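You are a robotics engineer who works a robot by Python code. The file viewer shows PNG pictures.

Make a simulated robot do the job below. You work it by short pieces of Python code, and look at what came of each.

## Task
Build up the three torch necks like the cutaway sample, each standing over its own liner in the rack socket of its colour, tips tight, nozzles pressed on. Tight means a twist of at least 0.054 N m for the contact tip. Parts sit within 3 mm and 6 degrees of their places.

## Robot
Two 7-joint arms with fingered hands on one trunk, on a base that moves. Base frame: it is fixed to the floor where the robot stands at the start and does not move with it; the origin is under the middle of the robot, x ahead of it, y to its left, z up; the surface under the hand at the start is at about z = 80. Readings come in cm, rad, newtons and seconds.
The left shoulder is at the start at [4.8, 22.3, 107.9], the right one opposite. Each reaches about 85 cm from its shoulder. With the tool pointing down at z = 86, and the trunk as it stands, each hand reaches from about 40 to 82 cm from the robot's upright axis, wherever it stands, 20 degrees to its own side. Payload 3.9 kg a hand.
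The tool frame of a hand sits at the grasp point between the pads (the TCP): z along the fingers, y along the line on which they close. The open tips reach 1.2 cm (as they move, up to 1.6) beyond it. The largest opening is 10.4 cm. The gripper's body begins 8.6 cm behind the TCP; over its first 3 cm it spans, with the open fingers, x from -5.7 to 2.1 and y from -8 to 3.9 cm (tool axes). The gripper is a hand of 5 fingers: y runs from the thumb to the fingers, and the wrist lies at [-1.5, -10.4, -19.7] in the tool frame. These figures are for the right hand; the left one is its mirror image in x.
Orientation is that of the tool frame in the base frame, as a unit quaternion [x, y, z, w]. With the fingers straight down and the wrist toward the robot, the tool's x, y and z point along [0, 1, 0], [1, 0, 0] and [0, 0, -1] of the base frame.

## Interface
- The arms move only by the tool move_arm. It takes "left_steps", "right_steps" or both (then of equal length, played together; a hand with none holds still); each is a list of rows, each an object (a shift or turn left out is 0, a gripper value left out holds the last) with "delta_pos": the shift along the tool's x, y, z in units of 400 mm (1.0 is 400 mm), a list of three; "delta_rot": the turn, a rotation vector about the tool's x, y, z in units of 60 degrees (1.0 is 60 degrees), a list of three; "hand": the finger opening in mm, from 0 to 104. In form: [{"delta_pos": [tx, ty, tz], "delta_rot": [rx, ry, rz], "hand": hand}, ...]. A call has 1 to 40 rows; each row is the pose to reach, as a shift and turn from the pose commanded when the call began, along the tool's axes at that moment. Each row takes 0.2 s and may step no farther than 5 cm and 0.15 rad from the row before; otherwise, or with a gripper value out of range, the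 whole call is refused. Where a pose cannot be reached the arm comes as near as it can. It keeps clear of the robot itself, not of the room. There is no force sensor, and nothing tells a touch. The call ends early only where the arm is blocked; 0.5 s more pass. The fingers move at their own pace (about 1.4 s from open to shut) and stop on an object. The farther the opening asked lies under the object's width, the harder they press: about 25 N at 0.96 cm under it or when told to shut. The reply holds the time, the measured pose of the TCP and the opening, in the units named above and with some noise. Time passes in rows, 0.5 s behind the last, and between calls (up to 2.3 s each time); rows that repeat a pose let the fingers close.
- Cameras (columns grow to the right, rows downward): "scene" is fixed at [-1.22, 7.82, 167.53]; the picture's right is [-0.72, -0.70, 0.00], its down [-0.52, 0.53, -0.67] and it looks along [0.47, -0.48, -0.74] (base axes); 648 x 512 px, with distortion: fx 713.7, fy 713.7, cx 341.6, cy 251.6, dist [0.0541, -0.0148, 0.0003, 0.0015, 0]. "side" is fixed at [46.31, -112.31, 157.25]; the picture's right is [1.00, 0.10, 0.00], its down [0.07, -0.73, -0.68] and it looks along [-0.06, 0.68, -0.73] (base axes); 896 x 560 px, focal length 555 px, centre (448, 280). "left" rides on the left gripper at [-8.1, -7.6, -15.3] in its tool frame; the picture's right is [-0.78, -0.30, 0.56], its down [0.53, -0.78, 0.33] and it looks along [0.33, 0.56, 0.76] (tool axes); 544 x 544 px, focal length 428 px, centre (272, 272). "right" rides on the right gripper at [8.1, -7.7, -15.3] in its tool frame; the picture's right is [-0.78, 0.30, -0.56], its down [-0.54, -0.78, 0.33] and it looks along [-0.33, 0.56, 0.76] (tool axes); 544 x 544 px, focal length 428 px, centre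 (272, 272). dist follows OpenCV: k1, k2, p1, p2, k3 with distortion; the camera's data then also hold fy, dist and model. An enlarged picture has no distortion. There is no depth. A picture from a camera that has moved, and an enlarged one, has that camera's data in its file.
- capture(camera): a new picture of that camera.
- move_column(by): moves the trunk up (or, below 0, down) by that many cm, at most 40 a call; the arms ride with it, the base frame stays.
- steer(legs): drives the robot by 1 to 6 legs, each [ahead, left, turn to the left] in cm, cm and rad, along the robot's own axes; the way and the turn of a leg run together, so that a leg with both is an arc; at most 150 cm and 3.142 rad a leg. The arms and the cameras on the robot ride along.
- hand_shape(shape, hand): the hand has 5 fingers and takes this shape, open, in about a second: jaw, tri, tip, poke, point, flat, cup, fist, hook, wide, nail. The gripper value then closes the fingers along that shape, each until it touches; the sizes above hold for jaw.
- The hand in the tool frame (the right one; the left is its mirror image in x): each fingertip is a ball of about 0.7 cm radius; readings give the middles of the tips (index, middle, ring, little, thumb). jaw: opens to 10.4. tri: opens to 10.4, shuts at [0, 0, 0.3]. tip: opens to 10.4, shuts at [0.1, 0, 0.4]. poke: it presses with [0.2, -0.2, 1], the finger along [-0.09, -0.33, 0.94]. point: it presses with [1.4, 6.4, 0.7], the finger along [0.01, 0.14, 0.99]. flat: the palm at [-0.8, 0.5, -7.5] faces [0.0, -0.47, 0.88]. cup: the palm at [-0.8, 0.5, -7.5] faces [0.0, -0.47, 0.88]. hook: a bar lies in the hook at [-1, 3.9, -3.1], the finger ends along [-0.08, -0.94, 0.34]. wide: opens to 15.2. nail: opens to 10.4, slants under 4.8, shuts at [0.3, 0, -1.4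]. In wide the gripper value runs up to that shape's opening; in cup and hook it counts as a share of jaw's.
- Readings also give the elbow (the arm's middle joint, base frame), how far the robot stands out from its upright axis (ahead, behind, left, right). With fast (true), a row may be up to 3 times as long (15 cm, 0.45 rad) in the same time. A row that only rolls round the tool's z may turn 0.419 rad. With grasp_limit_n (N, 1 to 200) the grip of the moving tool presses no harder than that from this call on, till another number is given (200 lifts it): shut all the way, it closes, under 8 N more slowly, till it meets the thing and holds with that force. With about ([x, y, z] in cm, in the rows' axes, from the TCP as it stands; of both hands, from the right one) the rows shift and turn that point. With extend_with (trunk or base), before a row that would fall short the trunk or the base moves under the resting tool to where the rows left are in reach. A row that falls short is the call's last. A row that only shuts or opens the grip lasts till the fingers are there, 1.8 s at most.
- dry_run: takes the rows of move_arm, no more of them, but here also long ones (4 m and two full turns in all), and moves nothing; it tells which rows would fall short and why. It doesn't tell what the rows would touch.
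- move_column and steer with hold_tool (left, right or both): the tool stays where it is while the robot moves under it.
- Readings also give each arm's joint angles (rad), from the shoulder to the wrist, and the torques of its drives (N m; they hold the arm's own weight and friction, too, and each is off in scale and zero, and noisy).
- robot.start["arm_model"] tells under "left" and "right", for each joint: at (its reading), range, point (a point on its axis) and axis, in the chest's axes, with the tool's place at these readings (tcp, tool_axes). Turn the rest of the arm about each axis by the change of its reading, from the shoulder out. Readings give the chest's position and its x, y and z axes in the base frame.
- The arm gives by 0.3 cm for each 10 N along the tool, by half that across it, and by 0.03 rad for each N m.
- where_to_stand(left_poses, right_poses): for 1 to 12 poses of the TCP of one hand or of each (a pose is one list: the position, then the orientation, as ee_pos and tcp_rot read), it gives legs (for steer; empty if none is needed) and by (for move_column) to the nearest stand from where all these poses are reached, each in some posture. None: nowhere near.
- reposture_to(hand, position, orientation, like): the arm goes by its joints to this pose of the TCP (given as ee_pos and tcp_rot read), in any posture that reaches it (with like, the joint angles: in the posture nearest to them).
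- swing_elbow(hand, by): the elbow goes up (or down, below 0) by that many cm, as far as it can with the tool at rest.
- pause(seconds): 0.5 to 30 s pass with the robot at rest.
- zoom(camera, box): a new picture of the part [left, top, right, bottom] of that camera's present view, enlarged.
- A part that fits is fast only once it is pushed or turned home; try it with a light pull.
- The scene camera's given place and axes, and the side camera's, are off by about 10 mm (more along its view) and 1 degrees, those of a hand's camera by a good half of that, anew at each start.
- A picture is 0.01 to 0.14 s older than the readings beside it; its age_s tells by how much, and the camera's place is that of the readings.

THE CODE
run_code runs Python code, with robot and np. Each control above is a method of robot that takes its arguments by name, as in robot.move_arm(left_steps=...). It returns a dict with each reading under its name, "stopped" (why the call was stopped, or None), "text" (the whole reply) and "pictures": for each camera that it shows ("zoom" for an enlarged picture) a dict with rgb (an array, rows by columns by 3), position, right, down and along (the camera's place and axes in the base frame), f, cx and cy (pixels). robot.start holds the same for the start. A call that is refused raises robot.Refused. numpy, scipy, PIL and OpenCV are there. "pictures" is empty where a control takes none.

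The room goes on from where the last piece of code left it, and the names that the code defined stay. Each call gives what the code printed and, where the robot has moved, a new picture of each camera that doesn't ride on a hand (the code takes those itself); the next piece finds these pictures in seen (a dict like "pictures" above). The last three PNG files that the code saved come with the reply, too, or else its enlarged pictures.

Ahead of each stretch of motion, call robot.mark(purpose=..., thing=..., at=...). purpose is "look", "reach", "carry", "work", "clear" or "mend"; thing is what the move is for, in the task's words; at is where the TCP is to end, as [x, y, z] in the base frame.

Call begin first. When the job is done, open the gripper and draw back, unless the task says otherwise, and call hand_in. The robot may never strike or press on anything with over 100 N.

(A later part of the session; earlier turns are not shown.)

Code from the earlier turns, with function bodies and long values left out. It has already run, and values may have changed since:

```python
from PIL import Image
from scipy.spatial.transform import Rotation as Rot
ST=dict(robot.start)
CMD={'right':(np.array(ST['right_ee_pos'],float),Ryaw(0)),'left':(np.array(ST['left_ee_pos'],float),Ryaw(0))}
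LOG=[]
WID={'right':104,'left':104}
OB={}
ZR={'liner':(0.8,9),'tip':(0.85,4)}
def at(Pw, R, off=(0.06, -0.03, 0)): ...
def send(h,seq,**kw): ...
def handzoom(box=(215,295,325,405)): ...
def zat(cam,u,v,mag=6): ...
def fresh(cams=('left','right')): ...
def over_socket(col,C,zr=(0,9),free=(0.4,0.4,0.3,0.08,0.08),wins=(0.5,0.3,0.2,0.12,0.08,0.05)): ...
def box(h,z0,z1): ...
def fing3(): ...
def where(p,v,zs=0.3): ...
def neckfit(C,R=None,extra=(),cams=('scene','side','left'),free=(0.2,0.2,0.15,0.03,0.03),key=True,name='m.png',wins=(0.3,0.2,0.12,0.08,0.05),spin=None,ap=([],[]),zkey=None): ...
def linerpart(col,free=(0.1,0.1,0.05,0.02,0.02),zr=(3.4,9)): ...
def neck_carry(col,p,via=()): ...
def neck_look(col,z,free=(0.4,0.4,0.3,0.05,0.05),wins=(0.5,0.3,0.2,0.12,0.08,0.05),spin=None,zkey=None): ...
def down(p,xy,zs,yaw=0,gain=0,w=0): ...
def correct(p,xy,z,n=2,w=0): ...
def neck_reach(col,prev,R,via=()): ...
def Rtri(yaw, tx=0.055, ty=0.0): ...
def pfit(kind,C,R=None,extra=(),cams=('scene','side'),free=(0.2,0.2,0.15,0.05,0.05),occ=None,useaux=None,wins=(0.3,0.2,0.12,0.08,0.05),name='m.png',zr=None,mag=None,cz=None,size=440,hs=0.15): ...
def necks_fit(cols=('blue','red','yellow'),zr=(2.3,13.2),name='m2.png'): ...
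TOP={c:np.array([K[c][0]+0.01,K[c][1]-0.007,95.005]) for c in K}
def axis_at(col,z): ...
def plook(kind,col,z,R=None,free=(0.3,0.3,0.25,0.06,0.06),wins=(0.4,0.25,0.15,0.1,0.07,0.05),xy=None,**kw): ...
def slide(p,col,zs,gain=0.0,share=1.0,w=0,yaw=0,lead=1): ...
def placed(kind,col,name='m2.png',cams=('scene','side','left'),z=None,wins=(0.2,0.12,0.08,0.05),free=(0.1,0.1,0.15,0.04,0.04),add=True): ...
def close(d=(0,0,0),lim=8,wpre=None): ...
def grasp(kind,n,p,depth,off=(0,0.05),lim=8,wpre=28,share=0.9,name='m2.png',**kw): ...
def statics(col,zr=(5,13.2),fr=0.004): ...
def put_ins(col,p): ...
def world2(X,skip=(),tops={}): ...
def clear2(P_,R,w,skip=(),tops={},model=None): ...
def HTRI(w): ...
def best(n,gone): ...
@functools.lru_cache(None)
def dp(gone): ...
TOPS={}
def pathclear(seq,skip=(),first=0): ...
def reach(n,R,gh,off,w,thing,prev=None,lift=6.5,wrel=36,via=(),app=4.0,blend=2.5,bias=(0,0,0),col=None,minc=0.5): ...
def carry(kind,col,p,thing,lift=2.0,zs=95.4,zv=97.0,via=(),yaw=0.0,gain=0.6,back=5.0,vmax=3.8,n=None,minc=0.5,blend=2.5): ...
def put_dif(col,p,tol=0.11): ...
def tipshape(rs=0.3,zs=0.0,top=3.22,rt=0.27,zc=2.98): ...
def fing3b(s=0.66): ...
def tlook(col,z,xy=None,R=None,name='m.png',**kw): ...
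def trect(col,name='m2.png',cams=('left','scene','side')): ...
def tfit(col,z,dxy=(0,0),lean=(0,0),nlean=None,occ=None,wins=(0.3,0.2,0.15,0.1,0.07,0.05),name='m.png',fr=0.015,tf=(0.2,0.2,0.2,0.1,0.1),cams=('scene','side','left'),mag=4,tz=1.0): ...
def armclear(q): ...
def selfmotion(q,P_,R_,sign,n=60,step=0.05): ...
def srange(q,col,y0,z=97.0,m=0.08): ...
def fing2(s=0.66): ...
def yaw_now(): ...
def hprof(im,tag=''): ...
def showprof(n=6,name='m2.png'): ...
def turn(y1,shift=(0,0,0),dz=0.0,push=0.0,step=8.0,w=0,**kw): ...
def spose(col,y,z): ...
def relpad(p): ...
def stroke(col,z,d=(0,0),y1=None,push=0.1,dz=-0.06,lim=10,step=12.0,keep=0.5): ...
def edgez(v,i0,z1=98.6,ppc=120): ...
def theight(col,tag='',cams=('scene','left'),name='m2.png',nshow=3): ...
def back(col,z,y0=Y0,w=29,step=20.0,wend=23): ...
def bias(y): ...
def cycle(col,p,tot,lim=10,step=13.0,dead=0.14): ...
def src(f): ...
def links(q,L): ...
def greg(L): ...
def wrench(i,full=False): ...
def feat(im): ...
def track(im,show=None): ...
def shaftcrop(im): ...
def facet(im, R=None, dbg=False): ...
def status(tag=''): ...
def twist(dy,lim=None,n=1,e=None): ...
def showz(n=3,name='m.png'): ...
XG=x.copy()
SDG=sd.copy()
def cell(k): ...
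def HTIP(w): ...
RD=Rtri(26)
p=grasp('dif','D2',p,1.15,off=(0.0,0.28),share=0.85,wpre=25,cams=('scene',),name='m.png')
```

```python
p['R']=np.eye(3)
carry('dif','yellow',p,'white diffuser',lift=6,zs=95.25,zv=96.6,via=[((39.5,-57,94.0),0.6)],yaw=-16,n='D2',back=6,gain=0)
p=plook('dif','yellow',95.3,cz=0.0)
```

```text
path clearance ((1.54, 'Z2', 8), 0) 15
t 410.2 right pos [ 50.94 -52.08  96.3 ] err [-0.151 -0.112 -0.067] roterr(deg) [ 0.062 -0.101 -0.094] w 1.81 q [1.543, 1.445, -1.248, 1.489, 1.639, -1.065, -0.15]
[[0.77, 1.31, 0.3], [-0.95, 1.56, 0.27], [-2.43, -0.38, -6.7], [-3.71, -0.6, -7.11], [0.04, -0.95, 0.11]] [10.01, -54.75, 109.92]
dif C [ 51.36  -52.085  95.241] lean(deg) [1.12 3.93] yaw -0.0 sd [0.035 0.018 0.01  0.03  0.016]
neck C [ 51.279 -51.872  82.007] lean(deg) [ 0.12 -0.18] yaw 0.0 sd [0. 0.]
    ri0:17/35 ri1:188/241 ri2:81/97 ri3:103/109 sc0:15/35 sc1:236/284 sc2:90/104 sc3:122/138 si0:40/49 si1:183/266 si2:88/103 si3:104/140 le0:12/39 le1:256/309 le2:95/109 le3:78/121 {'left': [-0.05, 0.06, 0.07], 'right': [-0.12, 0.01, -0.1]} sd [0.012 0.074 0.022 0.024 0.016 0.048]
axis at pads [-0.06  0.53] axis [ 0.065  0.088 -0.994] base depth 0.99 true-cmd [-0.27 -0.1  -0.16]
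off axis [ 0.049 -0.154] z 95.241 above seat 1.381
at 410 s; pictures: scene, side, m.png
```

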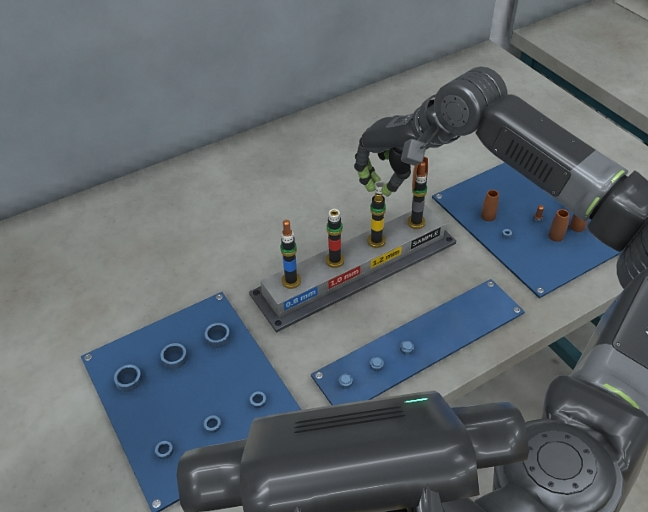

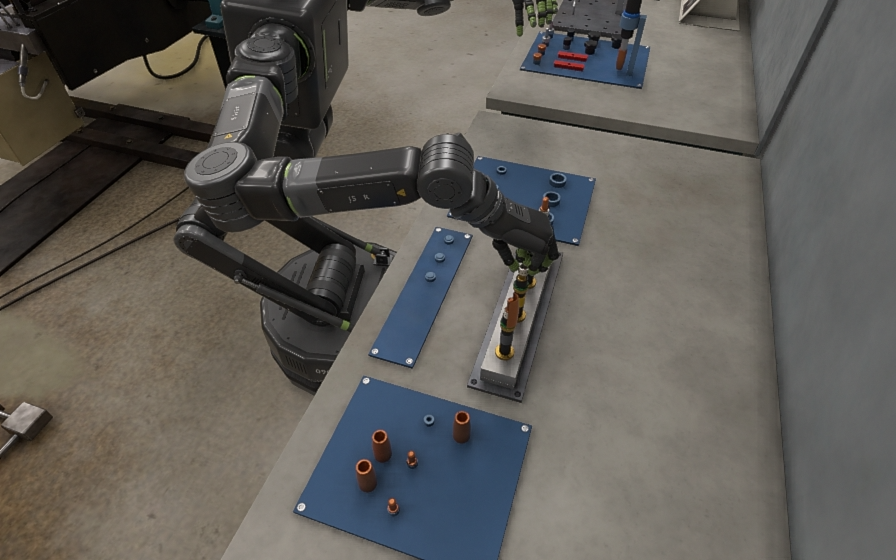

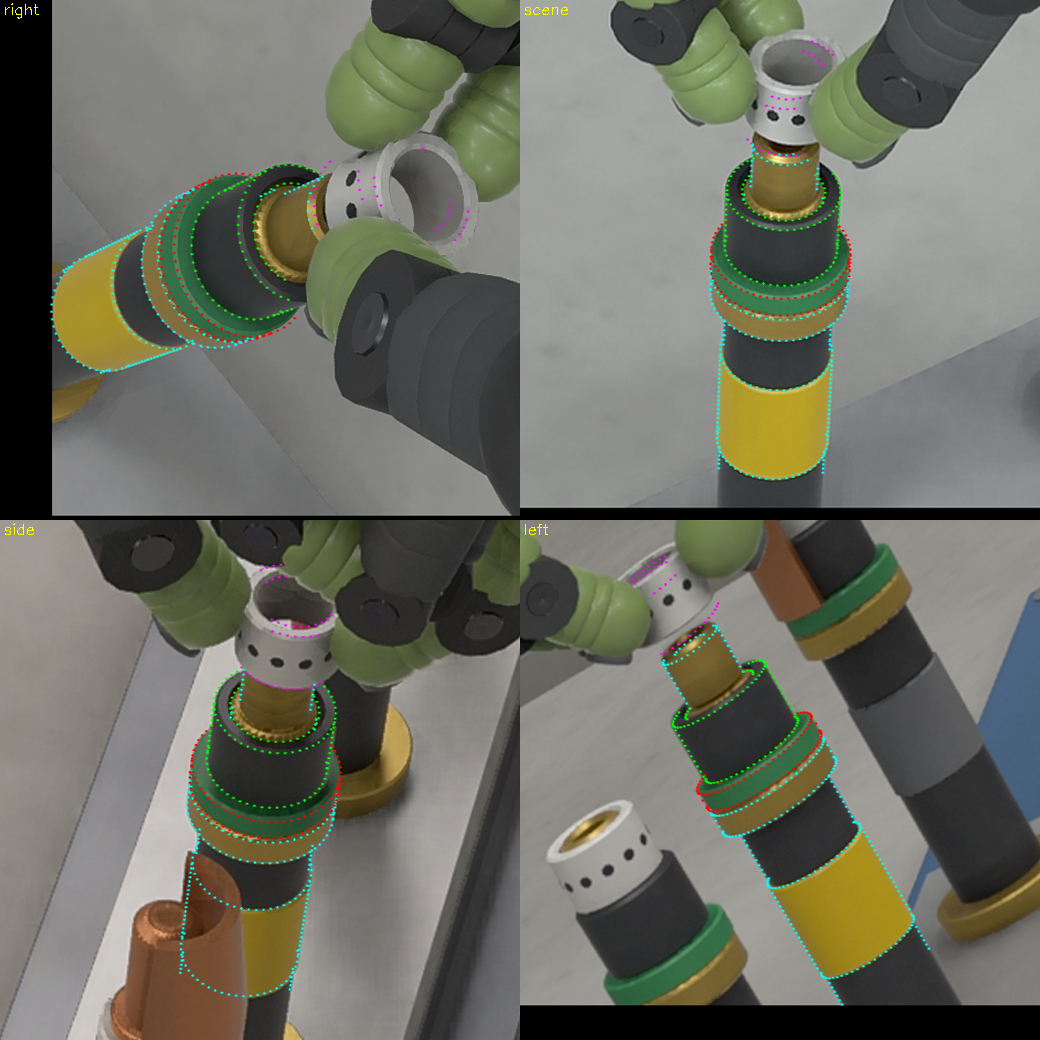

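```python
p=plook('dif','yellow',95.4,cz=0.0,xy=TOP['yellow'][:2]+[0.05,-0.38],wins=(0.25,0.15,0.1,0.07,0.05))
```

```text
dif C [ 51.345 -52.155  95.401] lean(deg) [ 0.77 -1.02] yaw 0.0 sd [0.027 0.014 0.007 0.023 0.011]
neck C [ 51.279 -51.872  82.007] lean(deg) [ 0.14 -0.2 ] yaw 0.0 sd [0. 0.]
    ri0:30/36 ri1:172/246 ri2:88/97 ri3:104/109 sc0:37/40 sc1:243/292 sc2:88/104 sc3:121/138 si0:39/52 si1:184/267 si2:87/103 si3:105/140 le0:24/37 le1:249/309 le2:92/109 le3:87/121 {'left': [-0.05, 0.04, 0.06], 'right': [-0.15, 0.03, -0.01]} sd [0.012 0.071 0.021 0.024 0.016 0.045]
axis at pads [-0.21  0.52] axis [-0.019  0.067 -0.998] base depth 0.91 true-cmd [-0.3  -0.08 -0.08]
off axis [ 0.034 -0.223] z 95.401 above seat 1.541
at 410 s; pictures: m.png
```

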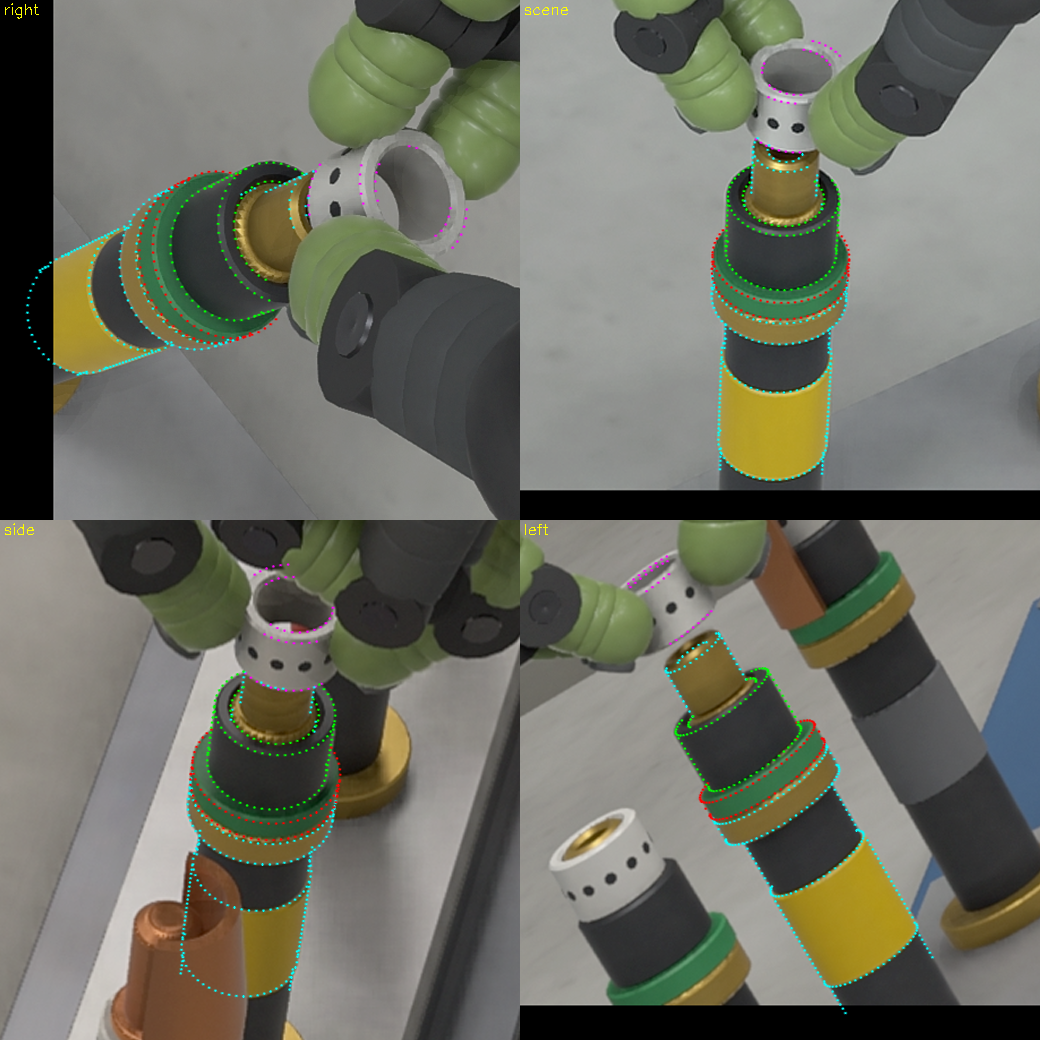

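```python
p=put_dif('yellow',p)
```

```text
t 410.9 right pos [ 50.93 -51.8   96.12] err [-0.132 -0.023  0.004] roterr(deg) [ 0.057 -0.101  0.067] w 1.74 q [1.538, 1.445, -1.25, 1.497, 1.635, -1.056, -0.145]
dif C [ 51.345 -51.924  95.131] lean(deg) [ 0.91 -2.08] yaw 0.0 sd [0.028 0.013 0.007 0.024 0.01 ]
neck C [ 51.279 -51.872  82.007] lean(deg) [ 0.13 -0.2 ] yaw 0.0 sd [0. 0.]
    ri0:30/33 ri1:171/230 ri2:87/94 ri3:89/93 sc0:34/37 sc1:218/265 sc2:81/104 sc3:110/127 si0:33/45 si1:181/261 si2:89/103 si3:104/140 le0:26/37 le1:248/304 le2:88/109 le3:77/121 {'left': [-0.05, 0.04, 0.07], 'right': [-0.05, 0.0, 0.02]} sd [0.012 0.071 0.021 0.024 0.016 0.047]
axis at pads [-0.23  0.43] axis [-0.038  0.066 -0.997] base depth 1.03 true-cmd [-0.18 -0.02  0.02]
off axis [0.035 0.007] z 95.131 above seat 1.271
t 412.0 right pos [ 50.97 -51.85  95.63] err [-0.066 -0.07  -0.055] roterr(deg) [ 0.057 -0.101  0.067] w 1.74 q [1.527, 1.45, -1.253, 1.501, 1.637, -1.042, -0.147]
dif C [ 51.27  -51.933  94.648] lean(deg) [ 0.38 -1.92] yaw 0.0 sd [0.026 0.013 0.007 0.023 0.011]
neck C [ 51.279 -51.872  82.007] lean(deg) [ 0.15 -0.24] yaw 0.0 sd [0. 0.]
    ri0:29/35 ri1:197/237 ri2:82/92 ri3:75/81 sc0:37/40 sc1:213/254 sc2:90/104 sc3:95/110 si0:35/52 si1:175/265 si2:78/103 si3:94/121 le0:26/36 le1:223/266 le2:89/109 le3:89/121 {'left': [-0.05, 0.05, 0.07], 'right': [-0.1, 0.12, -0.08]} sd [0.012 0.073 0.022 0.023 0.015 0.043]
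axis at pads [-0.29  0.34] axis [-0.033  0.057 -0.998] base depth 0.92 true-cmd [-0.17  0.05 -0.14]
off axis [-0.039 -0.005] z 94.648 above seat 0.788
t 413.2 right pos [ 51.04 -51.85  94.88] err [-0.017 -0.076  0.013] roterr(deg) [ 0.149 -0.175 -0.092] w 1.62 q [1.51, 1.454, -1.26, 1.506, 1.637, -1.018, -0.147]
dif C [ 51.269 -51.926  93.855] lean(deg) [0.47 1.43] yaw -0.0 sd [0.023 0.012 0.007 0.019 0.009]
neck C [ 51.279 -51.872  82.007] lean(deg) [ 0.12 -0.2 ] yaw 0.0 sd [0. 0.]
    ri0:35/41 ri1:207/247 ri2:62/74 ri3:35/47 sc0:43/46 sc1:224/283 sc2:79/97 sc3:38/61 si0:38/58 si1:181/271 si2:88/103 si3:56/81 le0:30/45 le1:224/263 le2:91/109 le3:60/80 {'left': [-0.05, 0.08, 0.09], 'right': [-0.08, 0.07, -0.11]} sd [0.013 0.076 0.023 0.023 0.015 0.041]
axis at pads [-0.19  0.27] axis [ 0.025  0.071 -0.997] base depth 0.93 true-cmd [-0.1 -0.  -0.1]
off axis [-0.038 -0.001] z 93.855 above seat -0.005
at 413 s; pictures: scene, side, m2.png, m3.png, m.png
```

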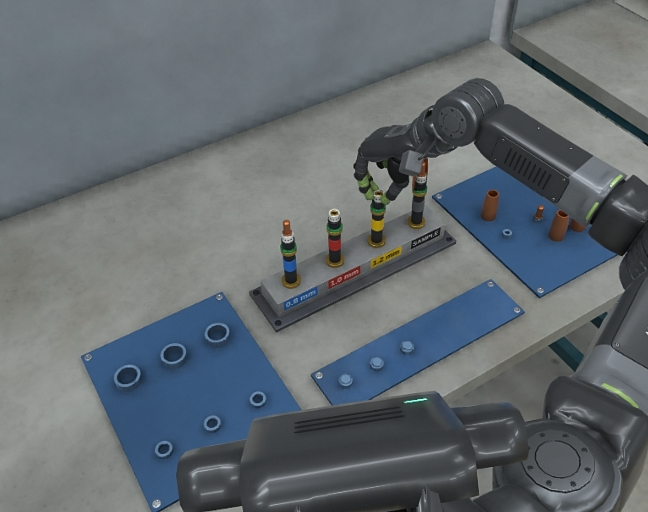

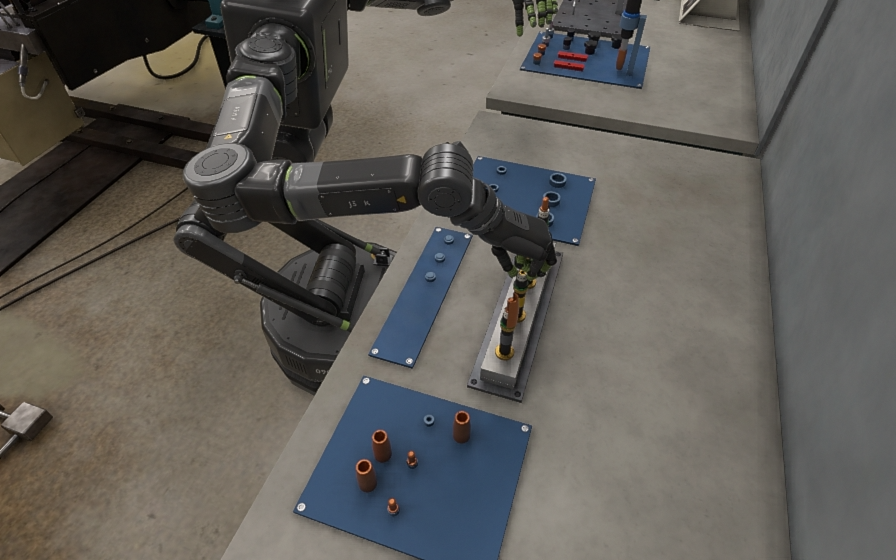

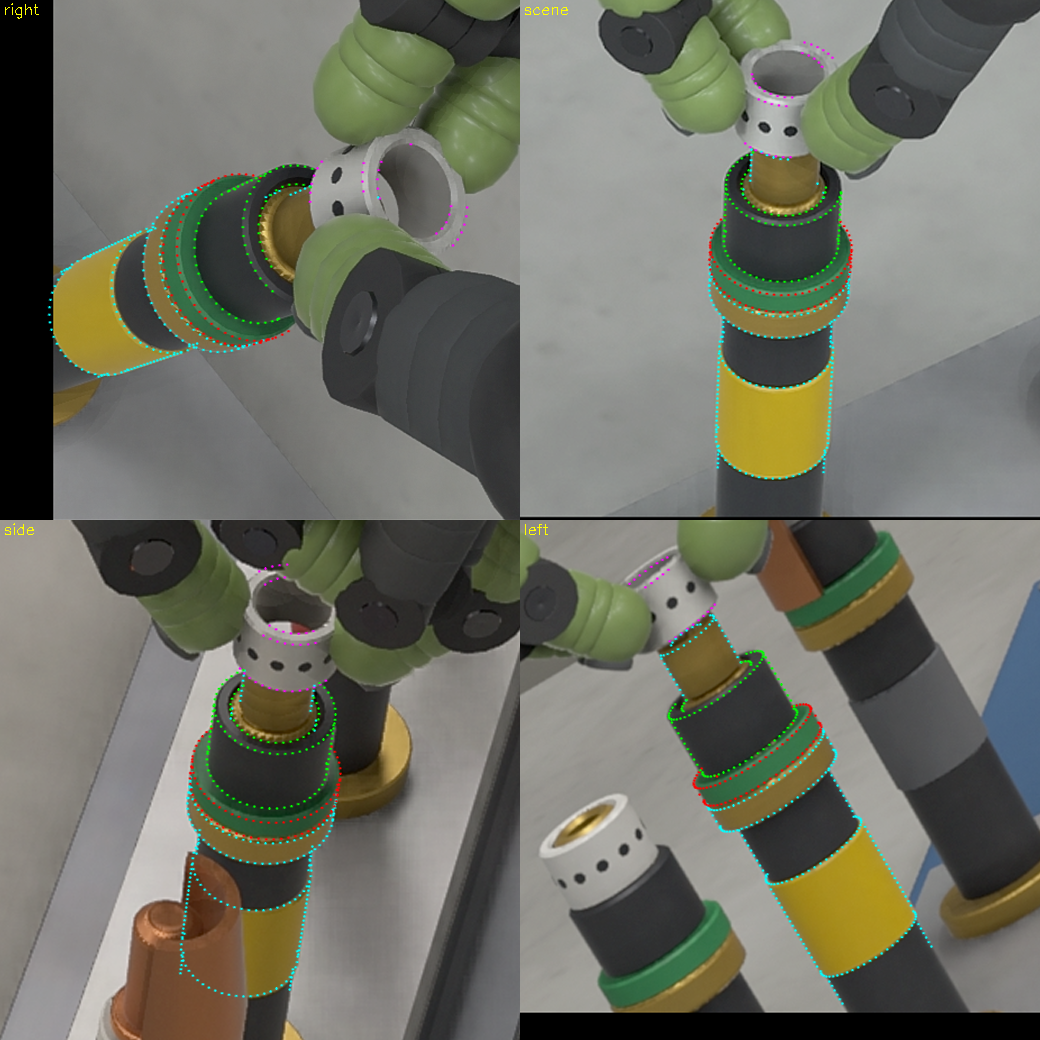

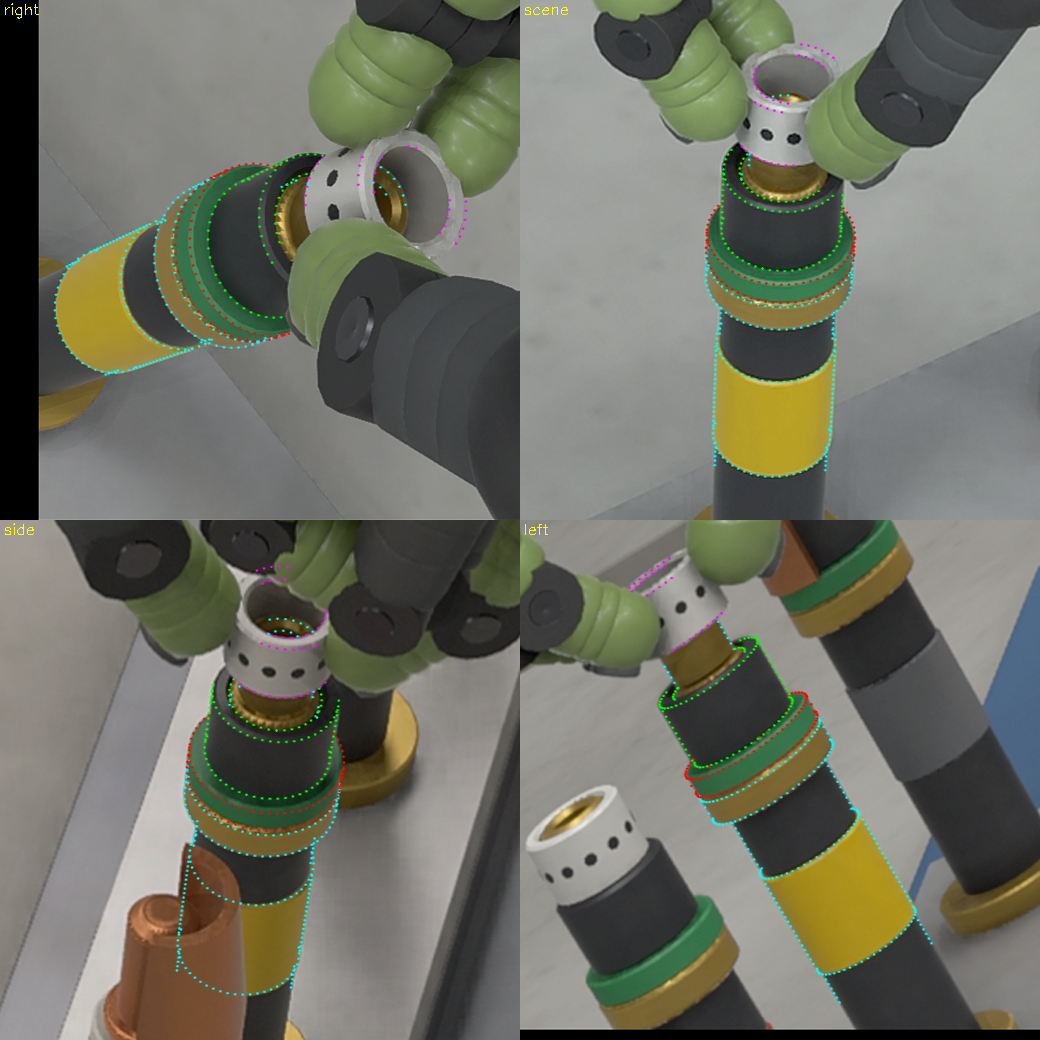

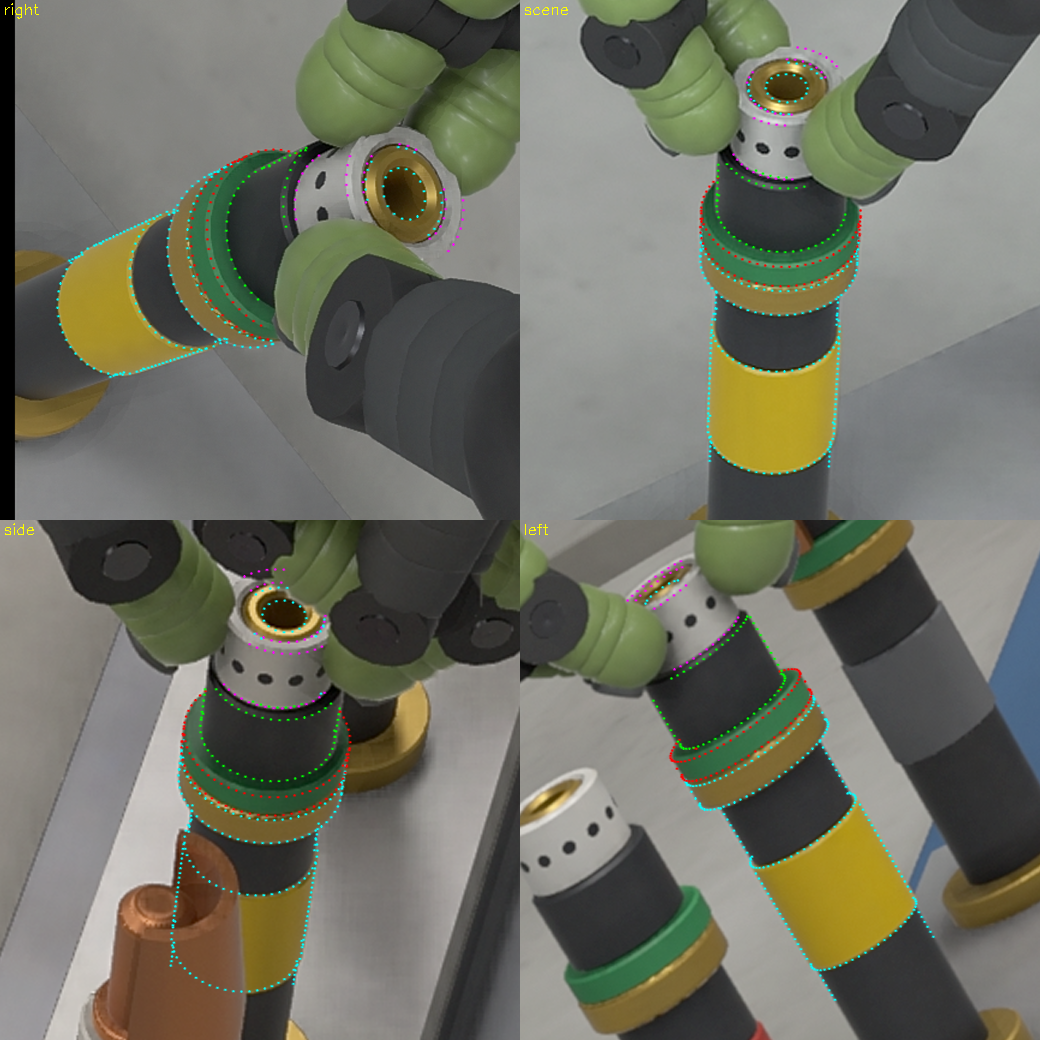

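```python
for L in LOG:
    if 255<L['time_s']<300: 
        Y,J=greg(L); r_=np.array(L['right_joint torques'])-np.hstack([Y,np.eye(7)])@XG[:35]; f_=-np.linalg.lstsq(J[:3].T/SDG[:,None],r_/SDG,rcond=None)[0]; Rt_=Rot.from_quat(L['right_tcp_rot']).as_matrix()
        ft=L['right_fingertips']; print(L['time_s'],L['right_shape'],L['right_ee_pos'],L['right_width'],ft[0],ft[1],ft[4],'F',(Rt_.T@f_).round(1))
print()
for L in LOG:
    Y,J=greg(L); r_=np.array(L['right_joint torques'])-np.hstack([Y,np.eye(7)])@XG[:35]; f_=-np.linalg.lstsq(J[:3].T/SDG[:,None],r_/SDG,rcond=None)[0]
    if np.linalg.norm(f_)>3.5: ft=L['right_fingertips']; print(L['time_s'],L['right_shape'],L['right_ee_pos'],L['right_width'],ft[0],ft[4],'F base',f_.round(1))
```

```text
259.1 tri [54.73, -36.51, 96.33] 1.21 [0.96, 1.41, 0.39] [-0.94, 1.26, 0.41] [0.01, -1.08, 0.19] F [-0.2 -0.9 -1.1]
259.8 tri [54.47, -36.36, 96.26] 1.21 [0.96, 1.41, 0.39] [-0.94, 1.26, 0.41] [0.01, -1.08, 0.19] F [-0.   0.4  0.2]
261.0 tri [54.36, -36.61, 95.68] 1.21 [0.96, 1.41, 0.39] [-0.94, 1.26, 0.41] [0.21, -1.13, 0.23] F [0.4 0.3 0.1]
262.1 tri [54.45, -36.48, 95.01] 1.2 [0.84, 1.45, 0.46] [-0.91, 1.24, 0.43] [0.21, -1.13, 0.23] F [ 0.1 -0.1  0.1]
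263.5 tri [54.43, -36.52, 95.01] 2.76 [0.87, 2.13, 0.45] [-0.79, 2.18, 0.39] [0.06, -2.12, 0.24] F [-0.1  0.4  0.4]
267.5 tri [38.77, -71.19, 82.97] 2.08 [0.92, 1.87, 0.47] [-0.87, 1.79, 0.39] [-0.01, -1.92, 0.3] F [ 0.6 -0.4  0.6]
269.2 tri [38.76, -71.09, 82.96] 0.01 [0.92, 0.78, 0.6] [-0.93, 0.56, 0.38] [-0.11, -0.87, 0.3] F [ 0.6 -0.1  0.2]
274.1 tri [54.63, -36.3, 97.7] 0.01 [1.05, 0.61, 0.52] [-0.88, 0.64, 0.23] [-0.13, -0.69, 0.28] F [-0.   0.1  0.7]
275.0 tri [54.53, -36.49, 97.53] 0.01 [1.05, 0.61, 0.52] [-0.88, 0.64, 0.23] [-0.13, -0.69, 0.28] F [-0.2 -0.6 -0.1]
276.5 tri [54.54, -36.45, 96.88] 0.01 [0.84, 0.03, 0.34] [-0.88, 0.49, 0.33] [-0.02, -0.21, 0.18] F [ 0.3 -0.1 -1.8]
277.9 tri [54.3, -36.9, 96.73] 0.01 [0.87, -0.22, 0.24] [-0.99, 0.19, 0.34] [-0.17, -0.06, 0.07] F [-0.2 -0.6 -0.2]
279.7 tri [53.63, -37.55, 99.45] 0.01 [0.86, 0.01, 0.3] [-0.95, 0.3, 0.31] [-0.15, 0.07, 0.15] F [-0.   0.5 -0.1]
281.8 tri [53.66, -37.55, 99.46] 0.01 [0.86, 0.01, 0.3] [-0.95, 0.3, 0.31] [-0.15, 0.07, 0.15] F [-0.3  0.3  0. ]
284.2 tri [54.76, -36.28, 100.56] 4.23 [0.89, 2.92, 0.43] [-0.74, 2.83, 0.41] [-0.03, -2.95, 0.32] F [-0.1 -0.9 -0.7]
285.1 tip [54.81, -36.26, 100.51] 9.37 [-0.03, 5.99, 0.2] [-0.9, -0.31, -4.35] [-0.06, -5.88, 0.15] F [-0.  -0.3 -0.4]
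287.3 tip [54.94, -36.31, 96.89] 2.41 [-0.02, 1.59, 0.4] [-0.97, -0.34, -4.69] [0.0, -1.94, 0.23] F [-0.3 -0.6 -0.4]
288.9 tip [54.7, -36.0, 96.89] 0.68 [0.15, 0.99, 0.43] [-0.82, -0.35, -4.89] [-0.01, -1.14, 0.28] F [ 0.1 -0.8 -0.2]
292.1 tip [54.8, -36.36, 96.92] 0.69 [0.15, 0.99, 0.43] [-0.82, -0.36, -5.6] [-0.01, -1.14, 0.28] F [ 0.1  0.1 -0.9]
295.1 tip [54.64, -36.32, 96.78] 0.6 [0.15, 0.99, 0.43] [-0.86, -0.2, -5.87] [0.04, -1.23, 0.29] F [ 0.7  1.  -3.5]
299.6 tip [54.8, -36.22, 96.97] 2.23 [0.01, 1.71, 0.41] [-0.84, -0.33, -4.71] [0.03, -1.79, 0.36] F [-0.1 -0.6 -0.9]

32.1 nail [43.34, -30.93, 79.72] 1.23 [0.3, 1.33, -1.37] [0.33, -1.34, -1.6] F base [-0.9 -0.2  4.1]
111.9 tri [56.54, -22.85, 89.66] 1.18 [0.77, 1.25, 0.32] [0.01, -1.31, 0.22] F base [ 1.5  3.  -5.1]
117.8 tri [54.61, -36.58, 98.49] 1.03 [1.02, 1.19, 0.44] [0.3, -1.17, 0.22] F base [ 1.3  0.7 -3.2]
239.3 tri [32.66, -58.0, 82.03] 3.42 [0.87, 2.33, 0.41] [0.05, -2.35, 0.31] F base [-1.   1.   3.4]
295.1 tip [54.64, -36.32, 96.78] 0.6 [0.15, 0.99, 0.43] [0.04, -1.23, 0.29] F base [ 0.9 -0.8  3.5]
374.2 tip [54.99, -36.41, 96.6] 0.58 [0.08, 0.97, 0.47] [0.13, -0.68, 0.26] F base [ 3.  -0.9  2.1]
382.4 tip [54.65, -36.18, 96.71] 0.31 [0.32, 0.16, 0.2] [-0.21, -0.49, 0.12] F base [-3.5  3.7 -0.1]
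405.5 tri [34.48, -72.05, 81.97] 2.79 [0.94, 2.04, 0.46] [0.1, -2.24, 0.26] F base [-0.2  0.   4.5]
at 413 s; pictures: none, as the robot has not moved
```

```python
for n in ('T2','T3'):
    o=[]
    for y in range(-90,-55,5):
        R_=Rtri(y); tg=at(OB[n]+[0,0,2.2],R_,(0,0.15,0.27)); cl=min(clear2(tg+[0,0,dz],R_,2.2,(n,),TOPS)[0] for dz in (0,1.5,3,4.5)); o.append('%d:%.1f%s'%(y,cl[0],cl[1]))
    print(n,o)
RT=Rtri(-76)
reach('T2',RT,2.2,(0,0.15,0.27),22,'contact tip',prev='white diffuser',wrel=28,lift=3.5,via=[((44.0,-55,98.8),Rtri(-8)),((38.5,-70,95.0),Rtri(-60))],app=6.5,col='yellow',bias=(-0.08,0.15,0.05)); print(ST['right_elbow'])
q=placed('dif','yellow',name='m3.png')
p=pfit('tip',OB['T2'],free=(0.03,0.03,0,0.01,0.01),useaux=('T2',),zr=ZR['tip'],cz=2.0); print(ST['right_fingertips'])
```

```text
T2 ['-90:0.8Z2', '-85:0.9Z2', '-80:0.9Z2', '-75:1.0Z2', '-70:1.0Z2', '-65:1.1Z2', '-60:1.1Z2']
T3 ['-90:1.6Z3', '-85:1.7Z3', '-80:1.5Z3', '-75:1.2Z3', '-70:1.0Z3', '-65:0.7Z3', '-60:0.4Z3']
path clearance ((0.97, 'Z2', 6), 18) 19
every row is in reach 27.3
t 414.8 right pos [ 51.1  -51.82  94.81] err [ 0.043 -0.046 -0.057] roterr(deg) [ 0.062 -0.101 -0.094] w 2.84 q [1.508, 1.454, -1.26, 1.508, 1.639, -1.016, -0.147]
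t 418.9 right pos [ 37.26 -78.07  82.97] err [-0.123 -0.132 -0.186] roterr(deg) [ 0.052 -0.181  0.141] w 2.23 q [1.264, 1.573, -1.414, 1.234, 0.972, -1.004, 1.264]
[6.15, -55.21, 109.25]
dif C [ 51.291 -51.945  93.842] lean(deg) [0.38 0.17] yaw -0.0 sd [0.007 0.009 0.005 0.007 0.007]
neck C [ 51.279 -51.872  82.007] lean(deg) [ 0.1  -0.14] yaw 0.0 sd [0. 0.]
    sc0:136/142 sc1:147/205 sc2:94/104 sc3:105/115 si0:132/141 si1:155/205 si2:93/103 si3:65/102 le0:94/128 le1:130/178 le2:92/108 le3:79/108 {'left': [-0.07, -0.01, 0.08]} sd [0.014 0.084 0.024]
yellow dif off [-0.016 -0.02 ] above seat -0.018
tip C [ 37.356 -77.97   80.744] lean(deg) [-0.29 -0.54] yaw -0.0 sd [0.016 0.016 0.006 0.006]
    ri0:79/100 sc0:32/56 si0:31/110 ri1:253/261 {'right': [0.02, 0.23, -0.01]} sd [0.006 0.014 0.026]
axis at pads [0.02 0.14] axis [-0.004  0.063 -0.998] base depth 2.22 true-cmd [-0.1   0.09 -0.19]
[[0.86, 1.7, 0.43], [-0.96, 1.81, 0.36], [-2.45, -0.71, -5.49], [-3.67, -0.76, -6.31], [-0.02, -1.9, 0.32]]
at 419 s; pictures: scene, side, m3.png, m.png
```

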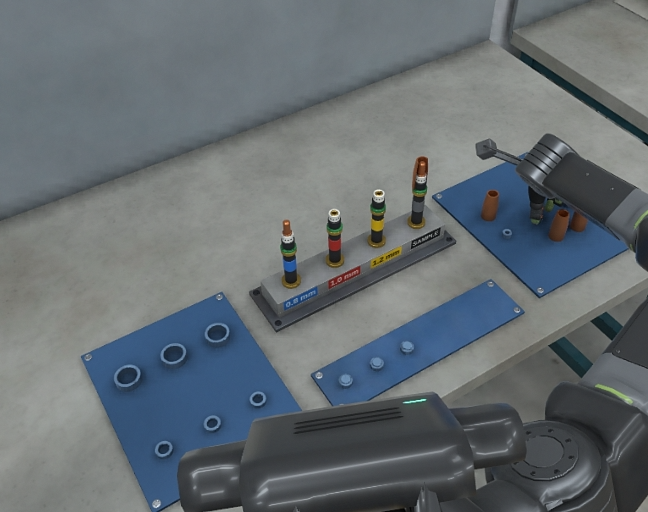

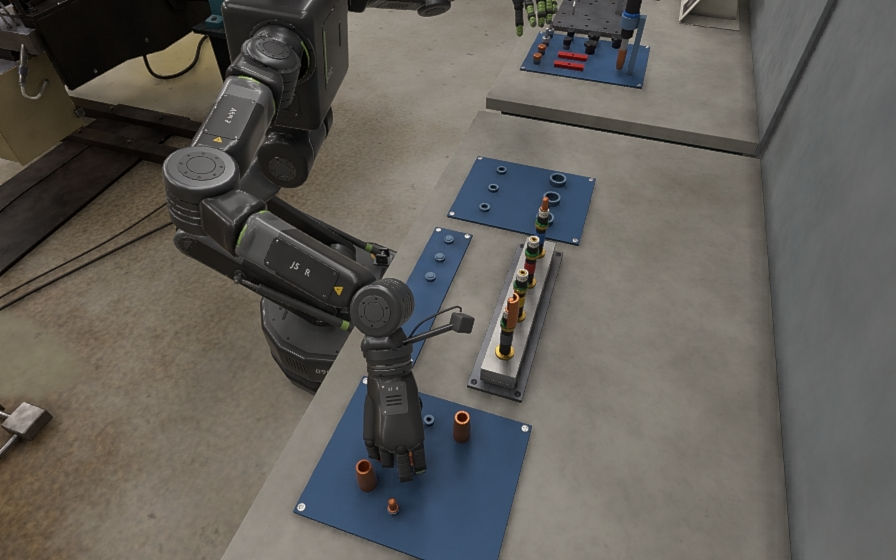

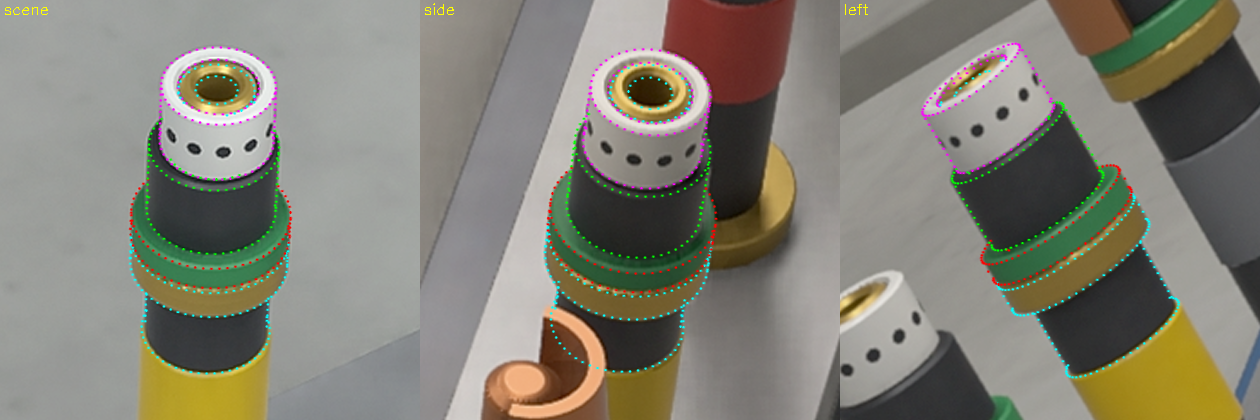

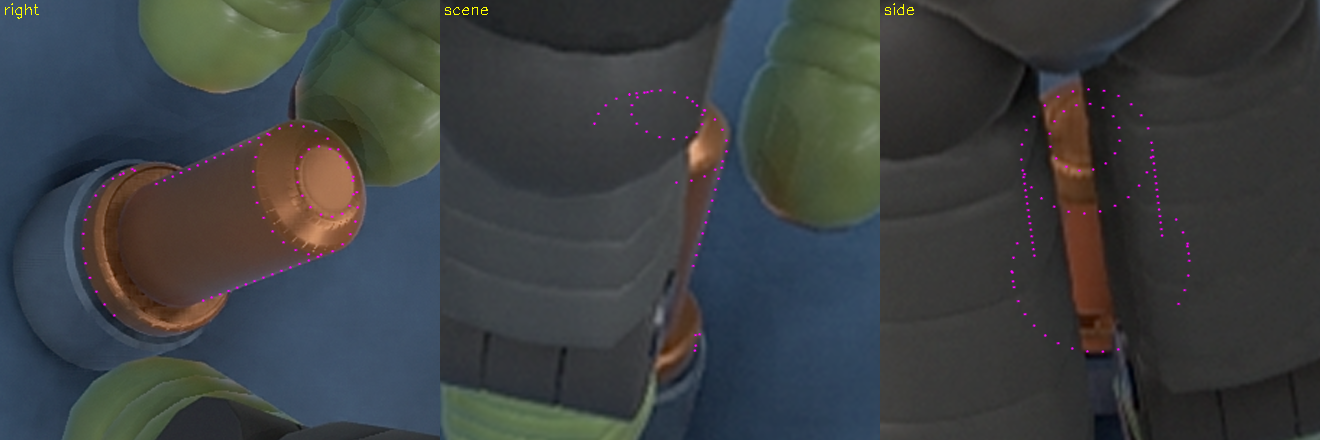

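```python
WS=1.5
def close(d=(0,0,0),lim=8,wpre=None,w=0):
    c,R=CMD['right']; d=np.array(d,float); seq=[]
    if np.linalg.norm(d)>0.02: seq.append((c+d,R,wpre or WID['right']))
    send('right',seq+[(c+d,R,w)],grasp_limit_n=lim); fresh(); print(ST['right_fingertips'])
close((0,0,0.12),lim=5,wpre=15,w=WS)
p=pfit('tip',OB['T2'],useaux=('T2',),cams=(),zr=ZR['tip'],cz=2.0,free=(0.05,0.05,0.03,0.04,0.04),occ=fing3b(),wins=(0.2,0.15,0.1,0.06,0.04))
Image.fromarray(handzoom()).save('m2.png')
```

```text
t 420.8 right pos [ 37.31 -77.95  83.15] err [-0.073 -0.012 -0.126] roterr(deg) [ 0.052 -0.177  0.255] w 0.42 q [1.265, 1.574, -1.412, 1.236, 0.972, -1.005, 1.258]
[[0.92, 0.88, 0.31], [-0.8, 0.69, 0.35], [-2.51, -0.66, -6.03], [-3.62, -0.82, -6.59], [-0.01, -0.95, 0.29]]
tip C [ 37.313 -77.969  80.753] lean(deg) [ 0.06 -0.75] yaw 0.0 sd [0.026 0.032 0.029 0.01  0.012]
    ri0:75/84 ri1:254/261 {'right': [-0.02, 0.2, 0.01]} sd [0.007 0.024 0.053]
axis at pads [-0.04  0.23] axis [ 0.001  0.068 -0.998] base depth 2.41 true-cmd [-0.09  0.19 -0.12]
at 421 s; pictures: scene, side, m.png, m2.png
```

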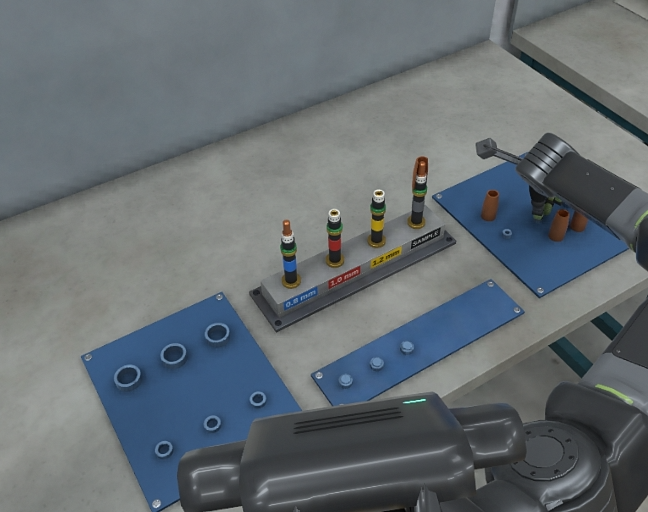

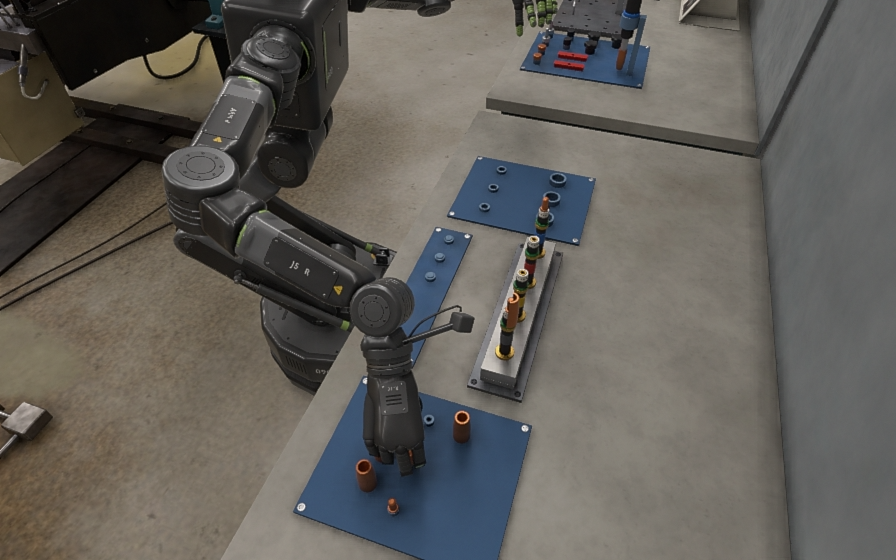

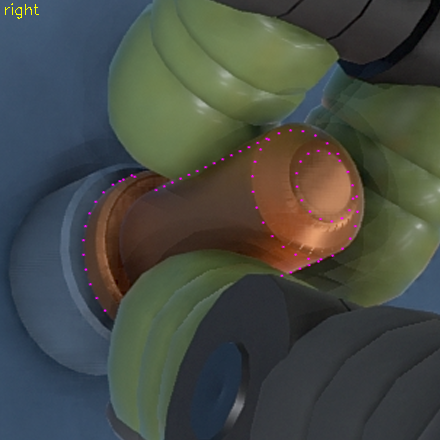

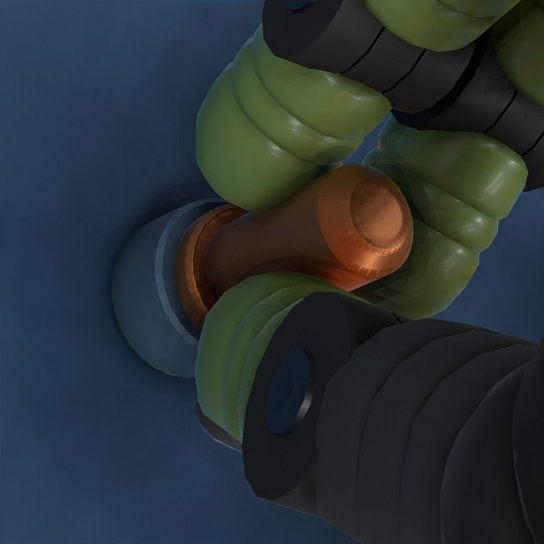

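```python
p['R']=np.eye(3)
carry('tip','yellow',p,'contact tip',lift=6,zs=95.4,zv=96.6,via=[((39.5,-62,94),0.35)],yaw=119,n='T2',back=6,gain=0)
p=tlook('yellow',95.4,wins=(0.35,0.25,0.15,0.1,0.07,0.05)); trect('yellow')
```

```text
path clearance ((1.47, 'samp', 4), 14) 23
t 425.8 right pos [ 51.24 -51.98  97.65] err [-0.004 -0.098 -0.273] roterr(deg) [-0.064 -0.098 -0.183] w 0.23 q [1.536, 1.276, -1.114, 1.117, 1.943, -1.405, -0.913]
[[0.92, 0.88, 0.31], [-0.87, 0.55, 0.36], [-2.51, -0.44, -6.41], [-3.7, -0.66, -6.87], [0.01, -0.92, 0.37]] [15.36, -53.29, 109.24]
tip C [ 51.287 -51.959  95.495] lean(deg) [-0.66  4.76] yaw 0.0 sd [0.014 0.022 0.009 0.006 0.008]
neck C [ 51.279 -51.872  82.007] lean(deg) [ 0.12 -0.21] yaw 0.0 sd [0. 0.]
    ri0:56/84 ri1:132/262 ri2:84/101 ri3:96/100 ri4:97/107 sc0:56/85 sc1:211/300 sc2:72/104 sc3:93/112 sc4:115/134 si0:42/81 si1:194/296 si2:82/103 si3:62/101 si4:111/127 le0:43/89 le1:190/269 le2:94/109 le3:76/107 le4:85/128 {'left': [-0.04, 0.05, 0.07], 'right': [-0.09, -0.2, -0.04]} sd [0.012 0.074 0.021 0.024 0.004 0.04 ]
axis at pads [0.2  0.32] axis [ 0.067  0.103 -0.992] base depth 2.12 true-cmd [-0.09 -0.29 -0.31]
off axis [-0.024 -0.027] z 95.495 above seat 1.295
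at 426 s; pictures: scene, side, m.png, m2.png
```

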